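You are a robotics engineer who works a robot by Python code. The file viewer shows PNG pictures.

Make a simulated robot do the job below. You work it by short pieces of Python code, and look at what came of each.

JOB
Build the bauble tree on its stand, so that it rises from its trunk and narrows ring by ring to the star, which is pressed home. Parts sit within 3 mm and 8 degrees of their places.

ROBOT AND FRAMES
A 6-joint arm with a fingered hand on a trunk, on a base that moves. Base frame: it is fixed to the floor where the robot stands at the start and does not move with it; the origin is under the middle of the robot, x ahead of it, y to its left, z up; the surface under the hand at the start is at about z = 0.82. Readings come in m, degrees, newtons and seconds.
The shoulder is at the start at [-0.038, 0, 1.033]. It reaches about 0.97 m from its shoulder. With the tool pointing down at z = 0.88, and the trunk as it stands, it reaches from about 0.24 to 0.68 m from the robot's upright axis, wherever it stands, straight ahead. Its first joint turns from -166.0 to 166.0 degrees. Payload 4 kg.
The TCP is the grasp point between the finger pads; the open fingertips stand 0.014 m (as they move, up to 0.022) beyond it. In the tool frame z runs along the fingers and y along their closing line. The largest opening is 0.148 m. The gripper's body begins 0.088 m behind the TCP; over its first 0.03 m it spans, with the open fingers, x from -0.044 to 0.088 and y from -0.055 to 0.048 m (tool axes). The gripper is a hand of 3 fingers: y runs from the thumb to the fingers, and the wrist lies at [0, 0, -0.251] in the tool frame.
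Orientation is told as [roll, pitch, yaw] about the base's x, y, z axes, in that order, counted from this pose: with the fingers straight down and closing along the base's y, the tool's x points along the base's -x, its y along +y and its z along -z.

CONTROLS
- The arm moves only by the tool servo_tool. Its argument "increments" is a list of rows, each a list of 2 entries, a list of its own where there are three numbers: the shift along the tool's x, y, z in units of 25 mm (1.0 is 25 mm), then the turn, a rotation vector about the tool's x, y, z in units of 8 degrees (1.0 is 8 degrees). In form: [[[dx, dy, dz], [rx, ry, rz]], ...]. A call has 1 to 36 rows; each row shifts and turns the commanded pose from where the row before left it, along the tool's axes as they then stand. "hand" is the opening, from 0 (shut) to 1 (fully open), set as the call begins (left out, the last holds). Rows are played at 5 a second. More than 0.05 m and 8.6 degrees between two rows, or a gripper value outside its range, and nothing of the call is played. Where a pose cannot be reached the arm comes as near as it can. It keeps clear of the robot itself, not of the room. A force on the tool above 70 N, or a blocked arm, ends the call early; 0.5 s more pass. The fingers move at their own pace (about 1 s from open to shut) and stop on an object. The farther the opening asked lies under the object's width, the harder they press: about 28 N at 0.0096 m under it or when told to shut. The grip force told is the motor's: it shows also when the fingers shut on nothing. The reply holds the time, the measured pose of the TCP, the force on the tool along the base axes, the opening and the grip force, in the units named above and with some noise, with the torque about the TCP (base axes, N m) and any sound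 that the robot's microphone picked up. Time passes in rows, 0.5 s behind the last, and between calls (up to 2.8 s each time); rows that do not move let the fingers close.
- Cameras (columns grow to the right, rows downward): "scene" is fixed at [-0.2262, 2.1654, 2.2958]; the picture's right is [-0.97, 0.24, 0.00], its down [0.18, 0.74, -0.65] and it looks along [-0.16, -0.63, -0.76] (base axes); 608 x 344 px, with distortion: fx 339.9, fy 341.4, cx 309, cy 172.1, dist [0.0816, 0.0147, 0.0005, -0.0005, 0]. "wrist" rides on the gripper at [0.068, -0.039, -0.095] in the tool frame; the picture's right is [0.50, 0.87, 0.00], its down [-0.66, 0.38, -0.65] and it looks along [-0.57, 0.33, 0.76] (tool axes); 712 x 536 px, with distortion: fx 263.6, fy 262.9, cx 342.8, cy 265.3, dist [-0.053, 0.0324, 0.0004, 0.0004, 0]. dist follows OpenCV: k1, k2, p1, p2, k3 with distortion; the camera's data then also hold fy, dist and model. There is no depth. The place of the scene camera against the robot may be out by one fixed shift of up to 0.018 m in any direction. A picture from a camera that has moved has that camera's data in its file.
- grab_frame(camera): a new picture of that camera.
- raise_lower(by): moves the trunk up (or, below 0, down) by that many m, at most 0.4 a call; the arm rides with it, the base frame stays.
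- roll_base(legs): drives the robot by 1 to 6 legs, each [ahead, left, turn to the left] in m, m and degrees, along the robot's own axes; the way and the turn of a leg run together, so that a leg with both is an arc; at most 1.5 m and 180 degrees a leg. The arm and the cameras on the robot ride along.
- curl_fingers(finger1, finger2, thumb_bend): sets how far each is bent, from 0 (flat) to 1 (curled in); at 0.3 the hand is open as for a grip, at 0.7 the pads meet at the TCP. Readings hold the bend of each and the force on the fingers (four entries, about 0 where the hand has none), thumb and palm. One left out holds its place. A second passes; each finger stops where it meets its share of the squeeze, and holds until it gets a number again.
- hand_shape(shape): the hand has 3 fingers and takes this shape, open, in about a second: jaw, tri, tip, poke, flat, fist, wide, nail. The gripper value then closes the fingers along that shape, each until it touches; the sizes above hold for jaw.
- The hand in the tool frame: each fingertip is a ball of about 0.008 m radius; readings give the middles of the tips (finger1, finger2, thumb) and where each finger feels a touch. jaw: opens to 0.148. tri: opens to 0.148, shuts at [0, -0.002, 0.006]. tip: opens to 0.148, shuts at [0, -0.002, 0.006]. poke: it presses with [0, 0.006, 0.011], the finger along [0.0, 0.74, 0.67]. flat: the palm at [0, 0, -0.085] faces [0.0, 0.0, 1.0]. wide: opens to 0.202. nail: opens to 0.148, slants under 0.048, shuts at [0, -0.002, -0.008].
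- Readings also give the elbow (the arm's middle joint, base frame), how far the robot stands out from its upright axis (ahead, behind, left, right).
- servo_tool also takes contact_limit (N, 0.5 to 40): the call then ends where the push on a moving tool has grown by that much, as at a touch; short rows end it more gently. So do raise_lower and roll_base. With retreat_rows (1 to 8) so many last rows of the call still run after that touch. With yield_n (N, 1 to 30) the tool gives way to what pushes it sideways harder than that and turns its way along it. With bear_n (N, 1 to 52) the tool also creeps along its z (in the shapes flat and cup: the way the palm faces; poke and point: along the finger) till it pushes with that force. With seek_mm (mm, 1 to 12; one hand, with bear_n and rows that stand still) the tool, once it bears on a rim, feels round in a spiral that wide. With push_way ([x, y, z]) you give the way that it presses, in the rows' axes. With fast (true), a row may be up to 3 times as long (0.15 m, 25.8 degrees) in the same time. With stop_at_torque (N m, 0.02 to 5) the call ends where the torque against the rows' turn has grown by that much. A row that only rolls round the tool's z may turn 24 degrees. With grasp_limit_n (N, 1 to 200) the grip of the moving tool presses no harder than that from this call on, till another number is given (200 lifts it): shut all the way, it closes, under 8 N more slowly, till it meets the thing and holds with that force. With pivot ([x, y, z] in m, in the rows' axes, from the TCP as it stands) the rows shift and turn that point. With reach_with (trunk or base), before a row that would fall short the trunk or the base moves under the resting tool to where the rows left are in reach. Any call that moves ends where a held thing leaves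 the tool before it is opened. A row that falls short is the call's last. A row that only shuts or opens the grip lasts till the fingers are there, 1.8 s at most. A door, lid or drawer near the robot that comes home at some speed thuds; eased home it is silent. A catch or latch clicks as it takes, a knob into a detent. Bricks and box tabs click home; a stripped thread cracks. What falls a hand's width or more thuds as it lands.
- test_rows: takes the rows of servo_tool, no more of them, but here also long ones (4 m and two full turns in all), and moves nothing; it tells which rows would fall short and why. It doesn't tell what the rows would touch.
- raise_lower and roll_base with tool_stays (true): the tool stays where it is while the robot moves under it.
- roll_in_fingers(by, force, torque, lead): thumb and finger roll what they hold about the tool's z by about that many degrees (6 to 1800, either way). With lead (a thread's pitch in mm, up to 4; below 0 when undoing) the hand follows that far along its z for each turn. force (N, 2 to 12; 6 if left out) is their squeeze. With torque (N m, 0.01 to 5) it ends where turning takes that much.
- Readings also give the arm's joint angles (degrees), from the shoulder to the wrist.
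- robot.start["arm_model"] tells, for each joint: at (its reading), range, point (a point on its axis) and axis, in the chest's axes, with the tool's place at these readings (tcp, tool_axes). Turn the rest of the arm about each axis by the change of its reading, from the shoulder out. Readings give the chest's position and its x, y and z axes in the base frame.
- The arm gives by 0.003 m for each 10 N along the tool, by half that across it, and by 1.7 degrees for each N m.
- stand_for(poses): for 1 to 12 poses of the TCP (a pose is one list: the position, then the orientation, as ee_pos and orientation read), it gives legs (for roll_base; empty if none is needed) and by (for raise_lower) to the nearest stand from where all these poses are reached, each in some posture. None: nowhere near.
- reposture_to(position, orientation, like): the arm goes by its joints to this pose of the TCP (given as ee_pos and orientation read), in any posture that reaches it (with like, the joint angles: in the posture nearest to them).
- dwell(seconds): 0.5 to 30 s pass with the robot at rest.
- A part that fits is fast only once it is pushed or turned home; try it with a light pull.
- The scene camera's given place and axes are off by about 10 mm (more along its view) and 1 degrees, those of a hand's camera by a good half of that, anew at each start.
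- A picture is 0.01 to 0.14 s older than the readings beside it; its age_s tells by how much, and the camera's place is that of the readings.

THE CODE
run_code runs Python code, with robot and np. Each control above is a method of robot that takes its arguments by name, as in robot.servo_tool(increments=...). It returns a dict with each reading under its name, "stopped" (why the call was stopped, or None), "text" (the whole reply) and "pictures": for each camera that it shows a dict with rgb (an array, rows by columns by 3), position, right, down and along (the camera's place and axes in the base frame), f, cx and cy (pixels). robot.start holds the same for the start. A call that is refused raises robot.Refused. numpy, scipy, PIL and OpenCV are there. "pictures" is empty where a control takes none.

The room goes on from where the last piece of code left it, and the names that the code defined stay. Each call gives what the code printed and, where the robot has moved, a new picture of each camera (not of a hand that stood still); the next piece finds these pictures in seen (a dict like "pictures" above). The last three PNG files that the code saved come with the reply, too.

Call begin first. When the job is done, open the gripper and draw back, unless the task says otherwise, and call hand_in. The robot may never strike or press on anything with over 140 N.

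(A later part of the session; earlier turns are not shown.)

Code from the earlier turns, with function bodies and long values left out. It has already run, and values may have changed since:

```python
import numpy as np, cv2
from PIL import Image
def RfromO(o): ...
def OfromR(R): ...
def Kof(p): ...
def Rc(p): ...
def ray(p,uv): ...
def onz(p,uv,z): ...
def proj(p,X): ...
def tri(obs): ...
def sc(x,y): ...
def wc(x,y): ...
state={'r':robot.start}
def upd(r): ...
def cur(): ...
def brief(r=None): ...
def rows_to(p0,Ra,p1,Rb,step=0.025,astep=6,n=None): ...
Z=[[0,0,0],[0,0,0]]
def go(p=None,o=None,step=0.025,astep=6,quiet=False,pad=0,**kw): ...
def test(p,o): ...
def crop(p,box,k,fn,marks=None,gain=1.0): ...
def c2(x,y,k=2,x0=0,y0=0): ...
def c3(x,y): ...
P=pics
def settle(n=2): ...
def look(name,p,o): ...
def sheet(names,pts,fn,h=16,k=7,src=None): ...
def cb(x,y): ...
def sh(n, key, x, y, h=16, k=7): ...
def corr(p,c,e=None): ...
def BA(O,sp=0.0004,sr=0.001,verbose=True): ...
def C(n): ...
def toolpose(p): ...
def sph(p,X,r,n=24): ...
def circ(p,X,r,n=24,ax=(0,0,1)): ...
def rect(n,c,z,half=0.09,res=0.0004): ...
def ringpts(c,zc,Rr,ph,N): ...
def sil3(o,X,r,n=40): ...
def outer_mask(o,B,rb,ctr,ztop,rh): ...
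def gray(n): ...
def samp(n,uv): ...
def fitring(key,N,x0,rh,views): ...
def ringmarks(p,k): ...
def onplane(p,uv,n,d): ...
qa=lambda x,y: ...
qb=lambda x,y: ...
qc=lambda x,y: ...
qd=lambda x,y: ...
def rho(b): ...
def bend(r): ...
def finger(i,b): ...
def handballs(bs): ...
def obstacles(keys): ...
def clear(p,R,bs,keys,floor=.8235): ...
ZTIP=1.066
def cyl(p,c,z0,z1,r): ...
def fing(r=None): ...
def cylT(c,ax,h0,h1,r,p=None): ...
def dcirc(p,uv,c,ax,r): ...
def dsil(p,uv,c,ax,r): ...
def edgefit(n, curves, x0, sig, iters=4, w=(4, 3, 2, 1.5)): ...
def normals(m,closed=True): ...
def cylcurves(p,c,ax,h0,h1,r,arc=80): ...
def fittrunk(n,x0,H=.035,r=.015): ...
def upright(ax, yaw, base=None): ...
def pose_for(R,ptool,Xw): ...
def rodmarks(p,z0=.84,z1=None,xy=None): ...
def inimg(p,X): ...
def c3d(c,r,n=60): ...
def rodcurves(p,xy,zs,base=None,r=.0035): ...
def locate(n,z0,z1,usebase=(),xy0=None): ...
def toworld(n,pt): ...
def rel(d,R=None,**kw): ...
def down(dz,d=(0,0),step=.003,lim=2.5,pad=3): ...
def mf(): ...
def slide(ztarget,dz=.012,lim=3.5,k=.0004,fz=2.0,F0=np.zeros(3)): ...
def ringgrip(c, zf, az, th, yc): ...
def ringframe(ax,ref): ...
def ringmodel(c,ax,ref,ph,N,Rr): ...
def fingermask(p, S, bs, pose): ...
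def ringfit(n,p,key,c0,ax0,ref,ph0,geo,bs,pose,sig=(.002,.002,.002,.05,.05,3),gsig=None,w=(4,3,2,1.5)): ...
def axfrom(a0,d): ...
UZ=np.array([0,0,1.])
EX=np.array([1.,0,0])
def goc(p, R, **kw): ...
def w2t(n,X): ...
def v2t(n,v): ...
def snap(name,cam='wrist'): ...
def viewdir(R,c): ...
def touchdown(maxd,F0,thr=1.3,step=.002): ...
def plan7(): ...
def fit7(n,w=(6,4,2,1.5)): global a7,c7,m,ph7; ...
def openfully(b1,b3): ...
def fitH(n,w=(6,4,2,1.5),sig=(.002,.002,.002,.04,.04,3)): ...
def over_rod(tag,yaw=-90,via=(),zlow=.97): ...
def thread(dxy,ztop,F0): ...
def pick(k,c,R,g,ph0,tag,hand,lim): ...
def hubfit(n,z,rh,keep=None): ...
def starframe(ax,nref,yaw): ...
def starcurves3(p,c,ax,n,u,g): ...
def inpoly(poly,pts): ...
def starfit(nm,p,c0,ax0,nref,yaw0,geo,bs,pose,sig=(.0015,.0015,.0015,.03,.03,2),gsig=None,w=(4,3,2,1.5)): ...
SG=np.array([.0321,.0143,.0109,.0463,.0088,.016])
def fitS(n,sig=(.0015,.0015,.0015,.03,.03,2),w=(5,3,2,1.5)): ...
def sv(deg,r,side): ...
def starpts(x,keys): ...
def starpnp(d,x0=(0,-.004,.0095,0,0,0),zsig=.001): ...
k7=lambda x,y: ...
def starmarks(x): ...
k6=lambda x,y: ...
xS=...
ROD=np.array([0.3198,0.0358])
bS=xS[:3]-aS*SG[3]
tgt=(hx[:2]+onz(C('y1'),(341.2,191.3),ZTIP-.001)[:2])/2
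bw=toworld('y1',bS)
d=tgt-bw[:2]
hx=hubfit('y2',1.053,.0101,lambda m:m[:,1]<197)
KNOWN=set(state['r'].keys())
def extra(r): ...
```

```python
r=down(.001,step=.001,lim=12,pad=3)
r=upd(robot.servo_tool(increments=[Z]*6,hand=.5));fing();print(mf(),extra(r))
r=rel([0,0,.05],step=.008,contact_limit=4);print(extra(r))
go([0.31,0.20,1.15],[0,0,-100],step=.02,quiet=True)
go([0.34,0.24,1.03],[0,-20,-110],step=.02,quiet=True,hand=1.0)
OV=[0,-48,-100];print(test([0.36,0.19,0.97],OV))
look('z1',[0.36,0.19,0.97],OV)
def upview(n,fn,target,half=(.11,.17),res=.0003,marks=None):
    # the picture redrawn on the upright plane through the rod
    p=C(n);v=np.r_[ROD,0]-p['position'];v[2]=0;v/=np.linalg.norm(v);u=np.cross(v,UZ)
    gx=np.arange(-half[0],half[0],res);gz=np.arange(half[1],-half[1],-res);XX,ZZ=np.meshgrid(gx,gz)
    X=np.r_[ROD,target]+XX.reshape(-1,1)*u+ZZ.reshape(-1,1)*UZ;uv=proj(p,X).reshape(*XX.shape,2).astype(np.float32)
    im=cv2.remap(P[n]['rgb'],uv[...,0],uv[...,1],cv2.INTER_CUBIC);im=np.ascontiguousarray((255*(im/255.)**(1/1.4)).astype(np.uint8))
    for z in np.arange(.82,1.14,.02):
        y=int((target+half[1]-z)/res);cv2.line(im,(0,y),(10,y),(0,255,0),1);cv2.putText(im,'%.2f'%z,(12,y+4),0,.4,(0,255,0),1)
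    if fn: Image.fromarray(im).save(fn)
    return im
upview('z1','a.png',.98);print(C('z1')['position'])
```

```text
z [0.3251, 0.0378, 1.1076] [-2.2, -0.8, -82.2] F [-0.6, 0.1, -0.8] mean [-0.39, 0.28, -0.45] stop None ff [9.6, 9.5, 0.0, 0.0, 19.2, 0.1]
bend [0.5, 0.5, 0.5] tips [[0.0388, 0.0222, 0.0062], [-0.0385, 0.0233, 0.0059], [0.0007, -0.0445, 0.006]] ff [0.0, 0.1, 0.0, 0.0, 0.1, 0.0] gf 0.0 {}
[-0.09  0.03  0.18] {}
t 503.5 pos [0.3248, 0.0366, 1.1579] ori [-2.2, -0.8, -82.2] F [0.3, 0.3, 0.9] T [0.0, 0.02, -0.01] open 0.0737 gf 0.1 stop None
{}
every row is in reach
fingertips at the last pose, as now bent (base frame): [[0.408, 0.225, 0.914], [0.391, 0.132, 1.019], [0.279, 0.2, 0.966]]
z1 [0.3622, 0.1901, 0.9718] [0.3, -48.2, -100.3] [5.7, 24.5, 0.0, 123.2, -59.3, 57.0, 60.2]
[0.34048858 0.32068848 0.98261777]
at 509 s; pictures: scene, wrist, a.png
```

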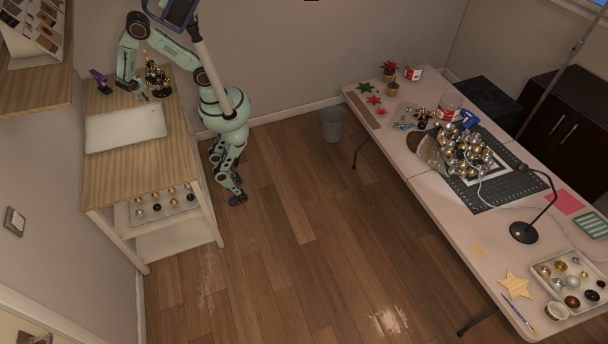

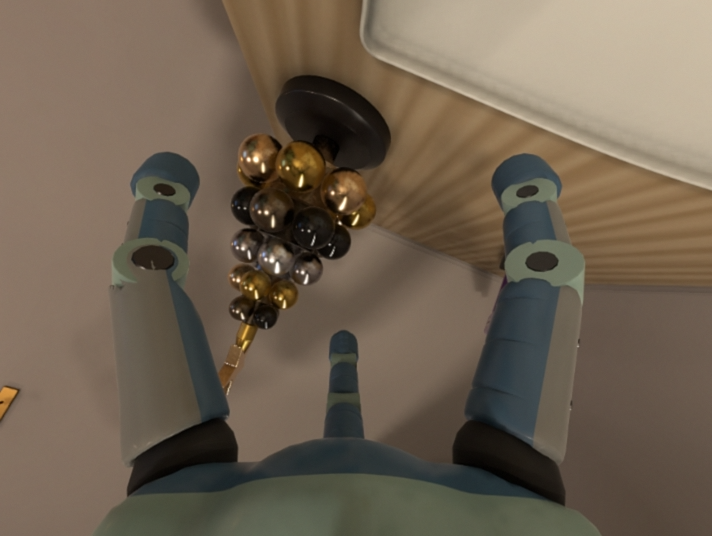

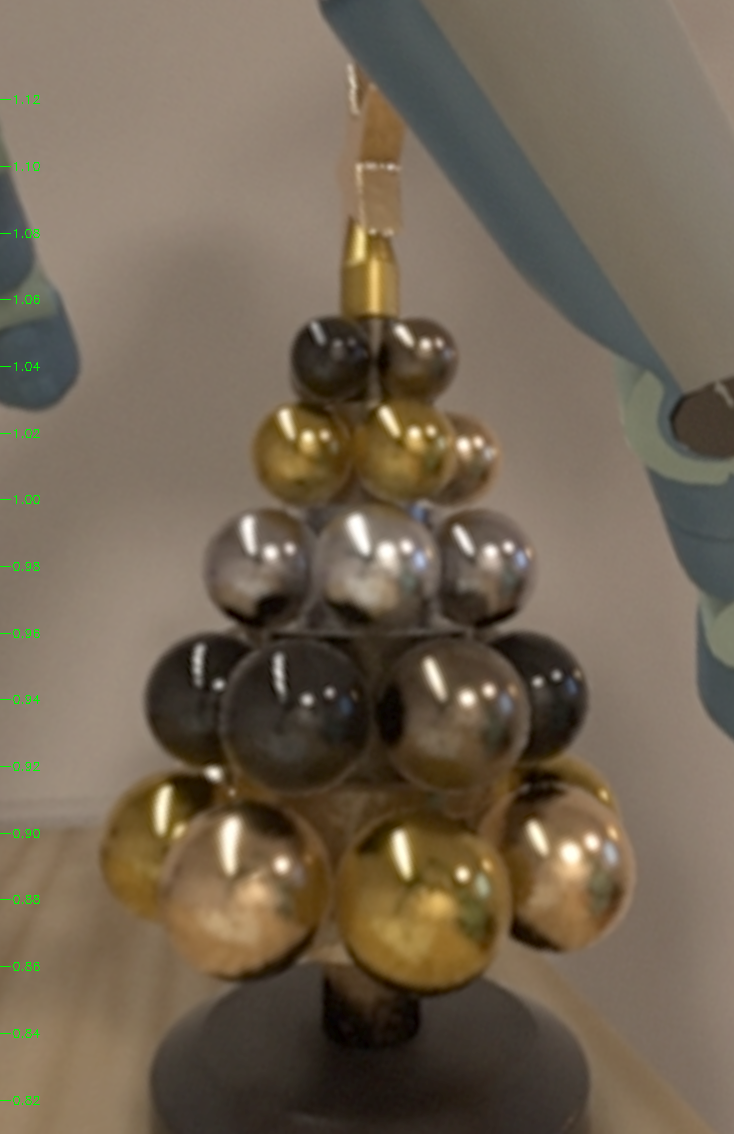

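```python
go([0.41,0.22,1.02],[0,-45,-120],step=.015,quiet=True)
print(test([0.47,0.13,1.03],[0,-45,-155]))
look('z2',[0.47,0.13,1.03],[0,-45,-155]);print(state['r']['elbow'],C('z2')['position'])
upview('z2','a.png',.98)
c,ax,yw,g,m=starfit('z2',C('z2'),np.r_[ROD,1.0525+SG[3]],UZ,EX,8,SG,state['r']['bend'],toolpose(P['z2']))
go([0.42,0.26,1.03],[0,-30,-120],step=.02,quiet=True)
r=go([0.33,0.36,1.06],[0,0,-60],step=.02,pad=2);print(extra(r),r['opening'])
snap('zs','scene');crop('zs',(60,20,260,170),6,'b.png',gain=1.2)
```

```text
every row is in reach
fingertips at the last pose, as now bent (base frame): [[0.529, 0.112, 0.975], [0.438, 0.07, 1.076], [0.432, 0.203, 1.026]]
z2 [0.4703, 0.1298, 1.0296] [-0.1, -45.0, -155.2] [21.8, 50.2, 0.0, 56.4, -24.6, 102.9, 53.0]
[0.3118, 0.2877, 1.3069] [0.56617811 0.22124514 1.04915817]
z2 star c [0.3139 0.0315 1.1007] ax [0.024 0.01  1.   ] yaw 6.7 geo [0.0321 0.0143 0.0109 0.0463 0.0088 0.016 ] sd [0.95 0.72 0.21] res 0.18 113
t 517.5 pos [0.33, 0.3596, 1.0588] ori [-0.2, -0.3, -60.0] F [-0.7, -0.2, 0.1] T [0.01, 0.0, 0.01] open 0.1482 gf 0.0 stop None
{} 0.1482
at 517 s; pictures: scene, wrist, a.png, b.png
```

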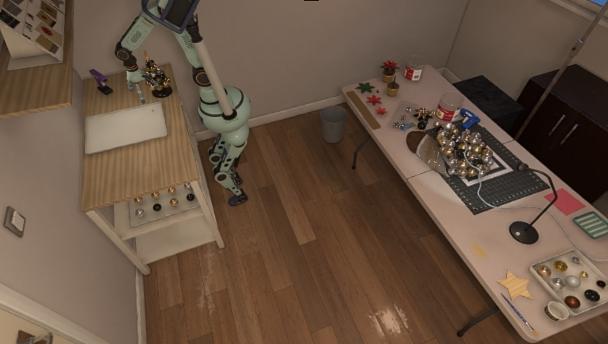

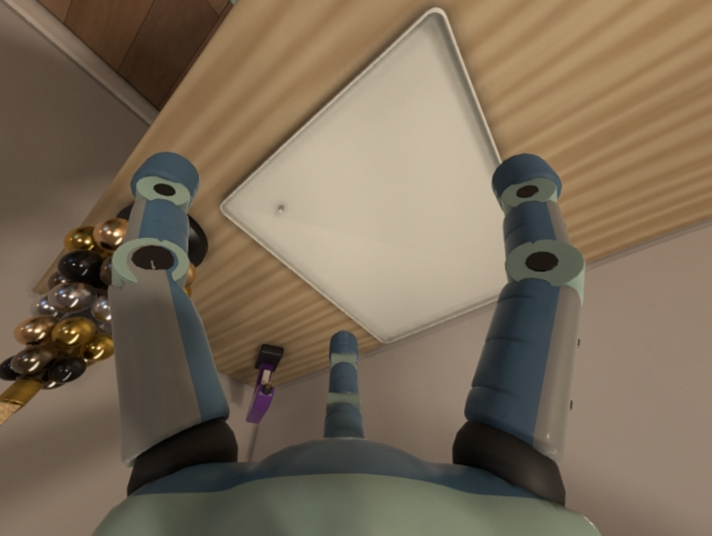

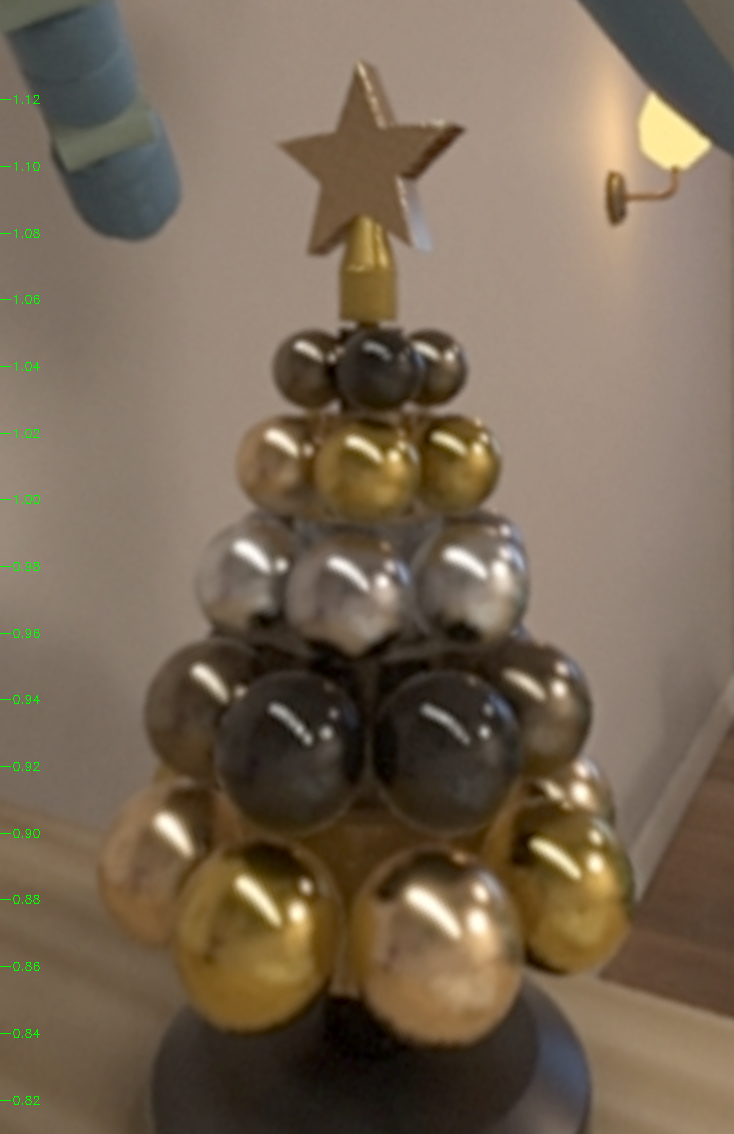

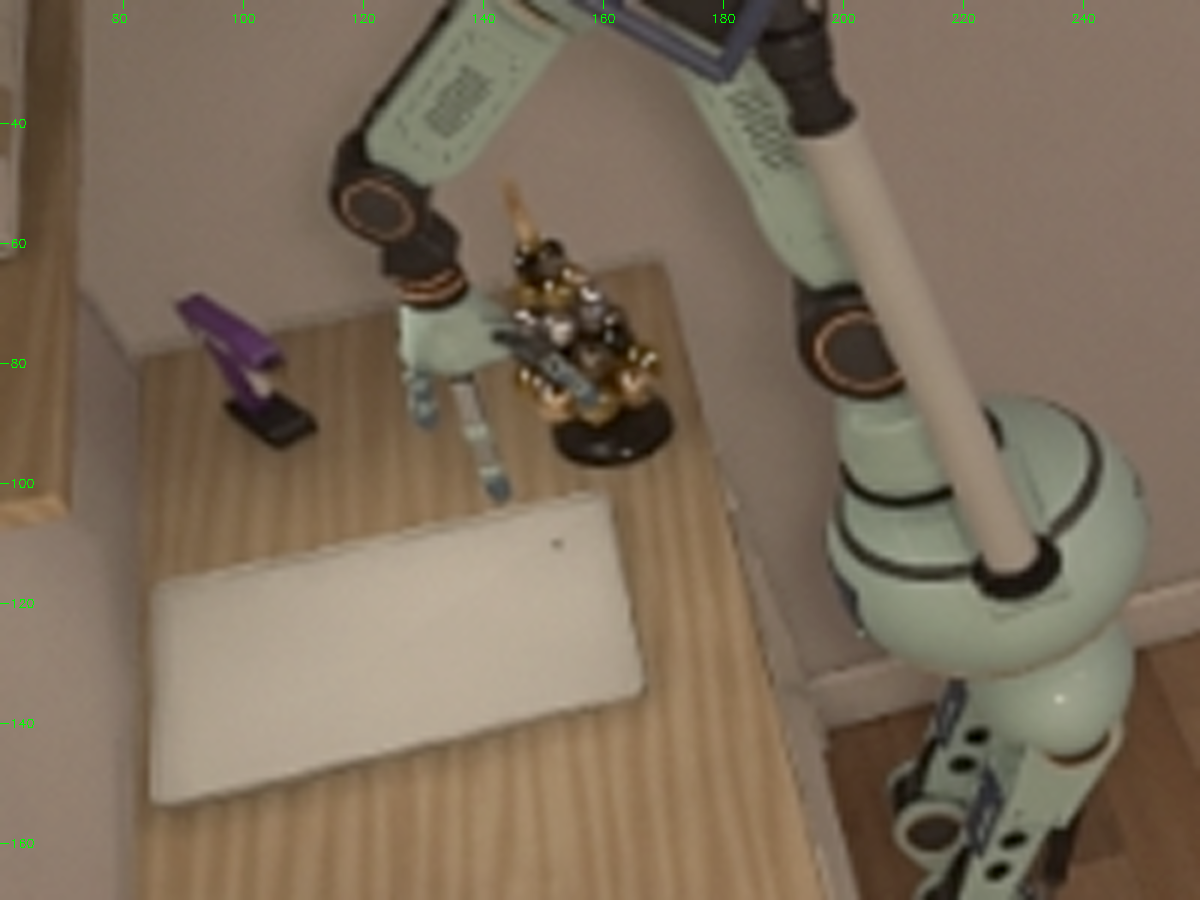

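```python
import inspect
from PIL import Image
print(list(P.keys())[-12:] if isinstance(P,dict) else type(P))
r1=robot.grab_frame(camera='scene'); r2=robot.grab_frame(camera='wrist')
print(r2['text'][:900])
a=r1['pictures']['scene']['rgb']; b=r2['pictures']['wrist']['rgb']
Image.fromarray(a).resize((a.shape[1]*2,a.shape[0]*2),Image.LANCZOS).save('fin_scene.png')
Image.fromarray(b).resize((b.shape[1]*2,b.shape[0]*2),Image.LANCZOS).save('fin_wrist.png')
```

```text
['x4', 'x5', 'x6', 'x7', 'y1', 'y2', 'y3', 'y4', 'y5', 'z1', 'z2', 'zs']
taken
at 517 s; pictures: fin_scene.png, fin_wrist.png
```

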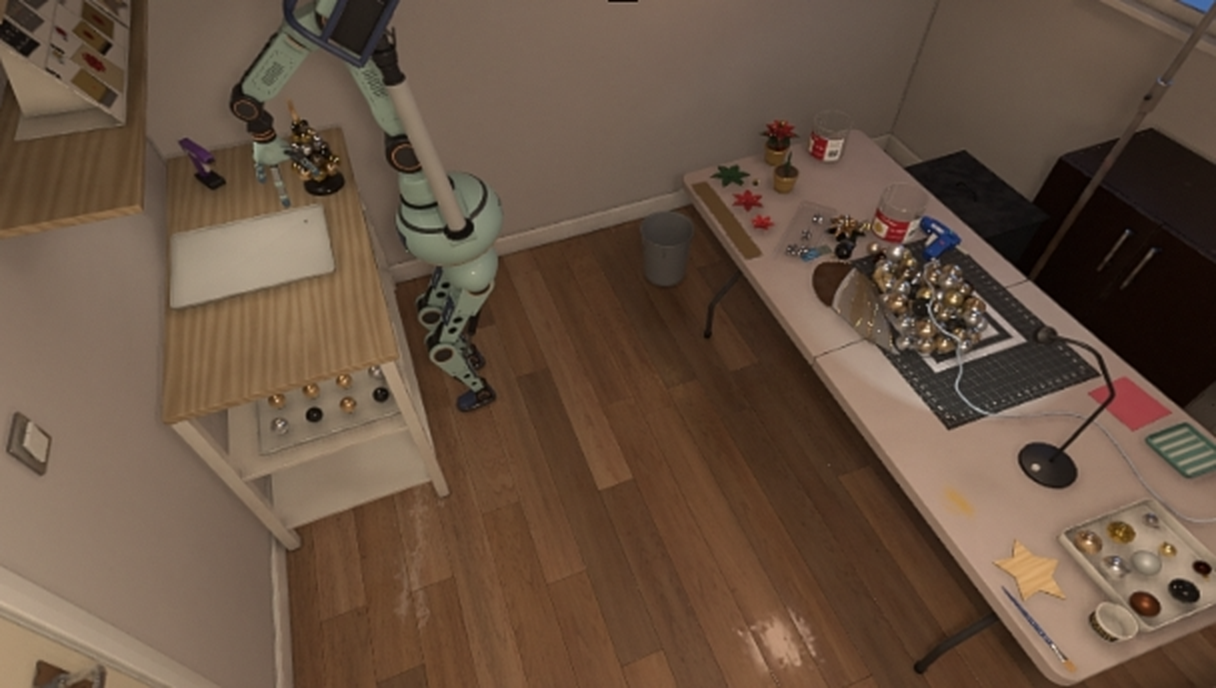

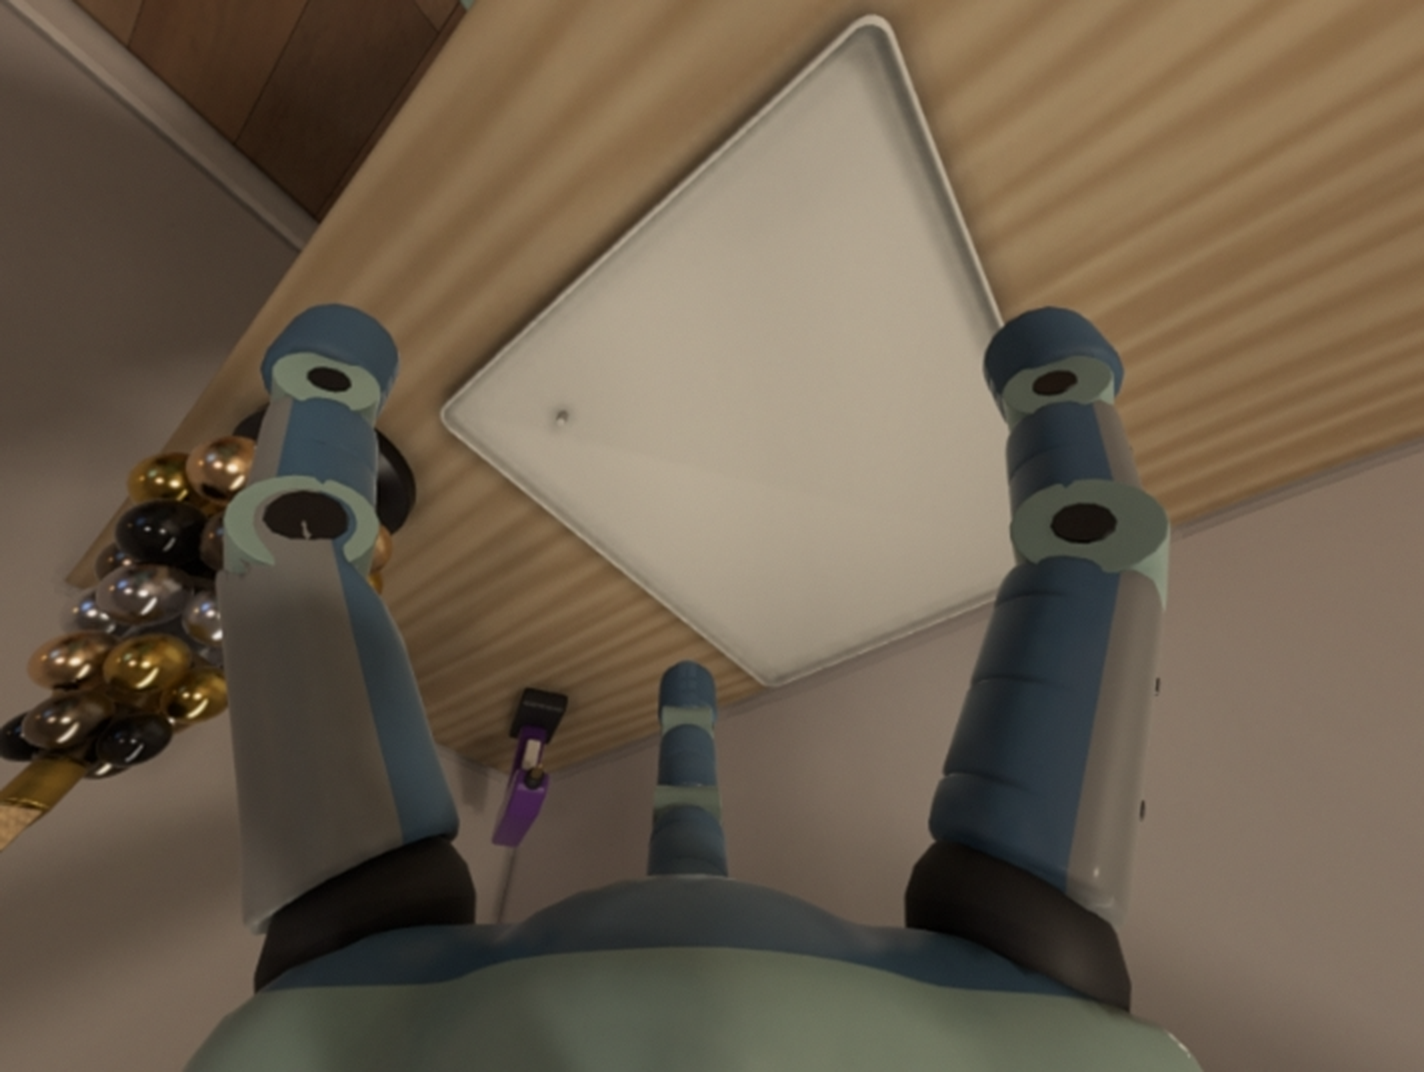

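```python
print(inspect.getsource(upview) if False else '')
for n in ['z1','z2']:
    upview(n, f'fin_{n}.png', np.array([ROD[0],ROD[1],1.06]), half=(0.05,0.055), res=0.00012)
upview('z2','fin_all.png', np.array([ROD[0],ROD[1],0.99]))
```

```text
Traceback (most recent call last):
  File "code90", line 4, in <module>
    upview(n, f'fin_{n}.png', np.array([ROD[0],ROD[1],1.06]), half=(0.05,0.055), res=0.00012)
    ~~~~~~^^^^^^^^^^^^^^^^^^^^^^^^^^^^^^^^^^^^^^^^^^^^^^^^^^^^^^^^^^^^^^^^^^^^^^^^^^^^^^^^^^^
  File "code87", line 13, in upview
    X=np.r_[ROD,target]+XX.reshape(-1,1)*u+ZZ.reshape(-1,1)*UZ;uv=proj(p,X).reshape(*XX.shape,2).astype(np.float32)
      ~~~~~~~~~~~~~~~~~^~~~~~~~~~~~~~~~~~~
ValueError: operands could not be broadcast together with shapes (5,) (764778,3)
at 517 s; pictures: none, as the robot has not moved
```

```python
for n in ['z1','z2']:
    upview(n, f'fin_{n}.png', 1.06, half=(0.05,0.055), res=0.00012)
upview('z2','fin_all.png', 0.99)
```

```text
at 517 s; pictures: fin_z1.png, fin_z2.png, fin_all.png
```

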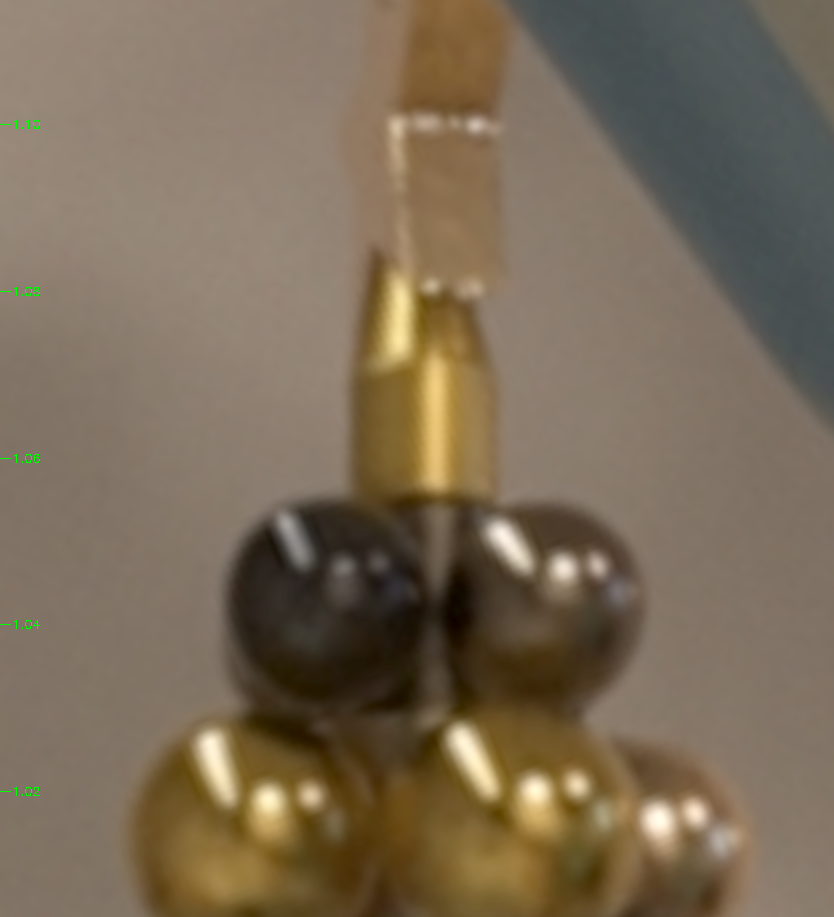

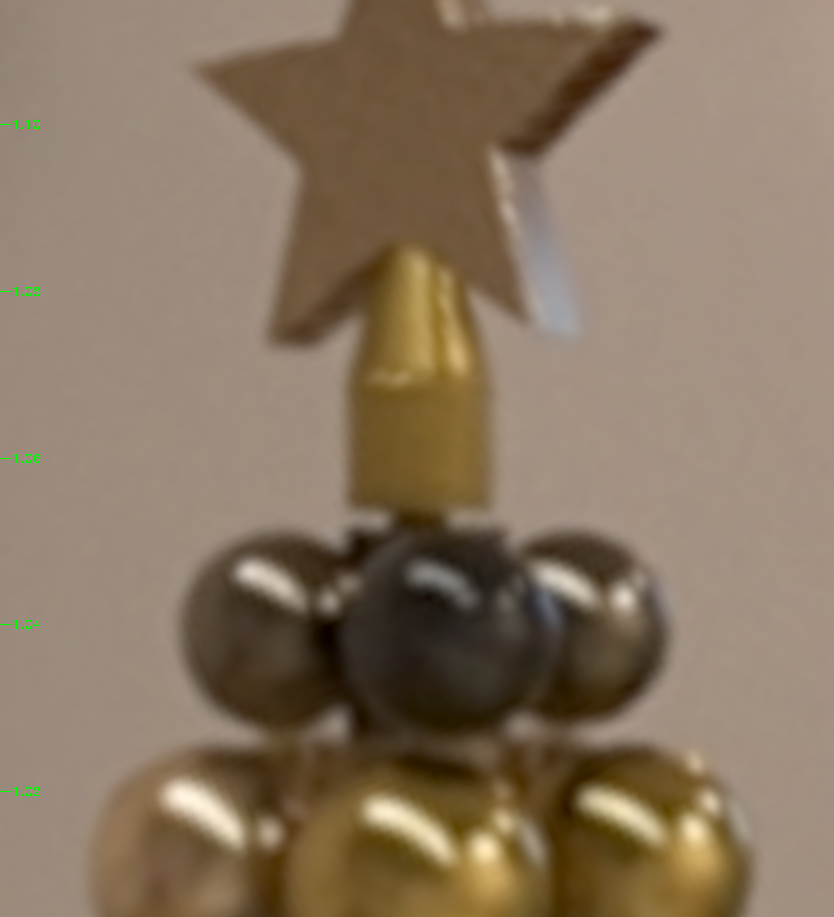

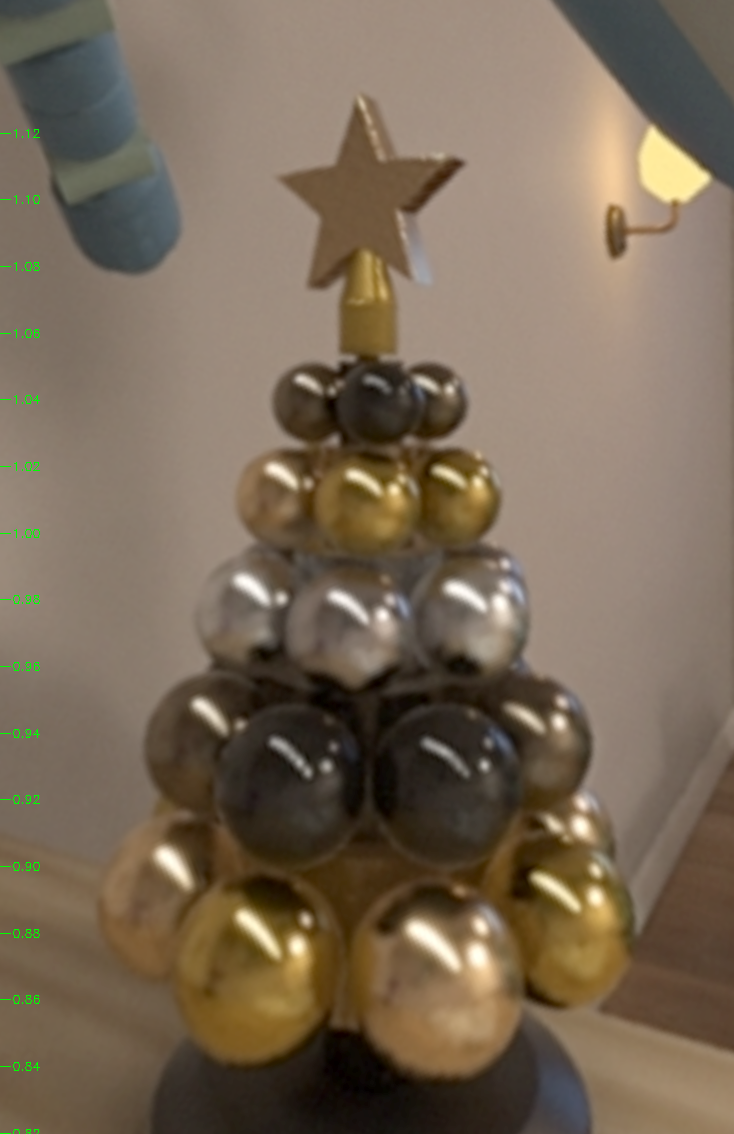

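Request:
hand_in()

```text
Handed in.
```

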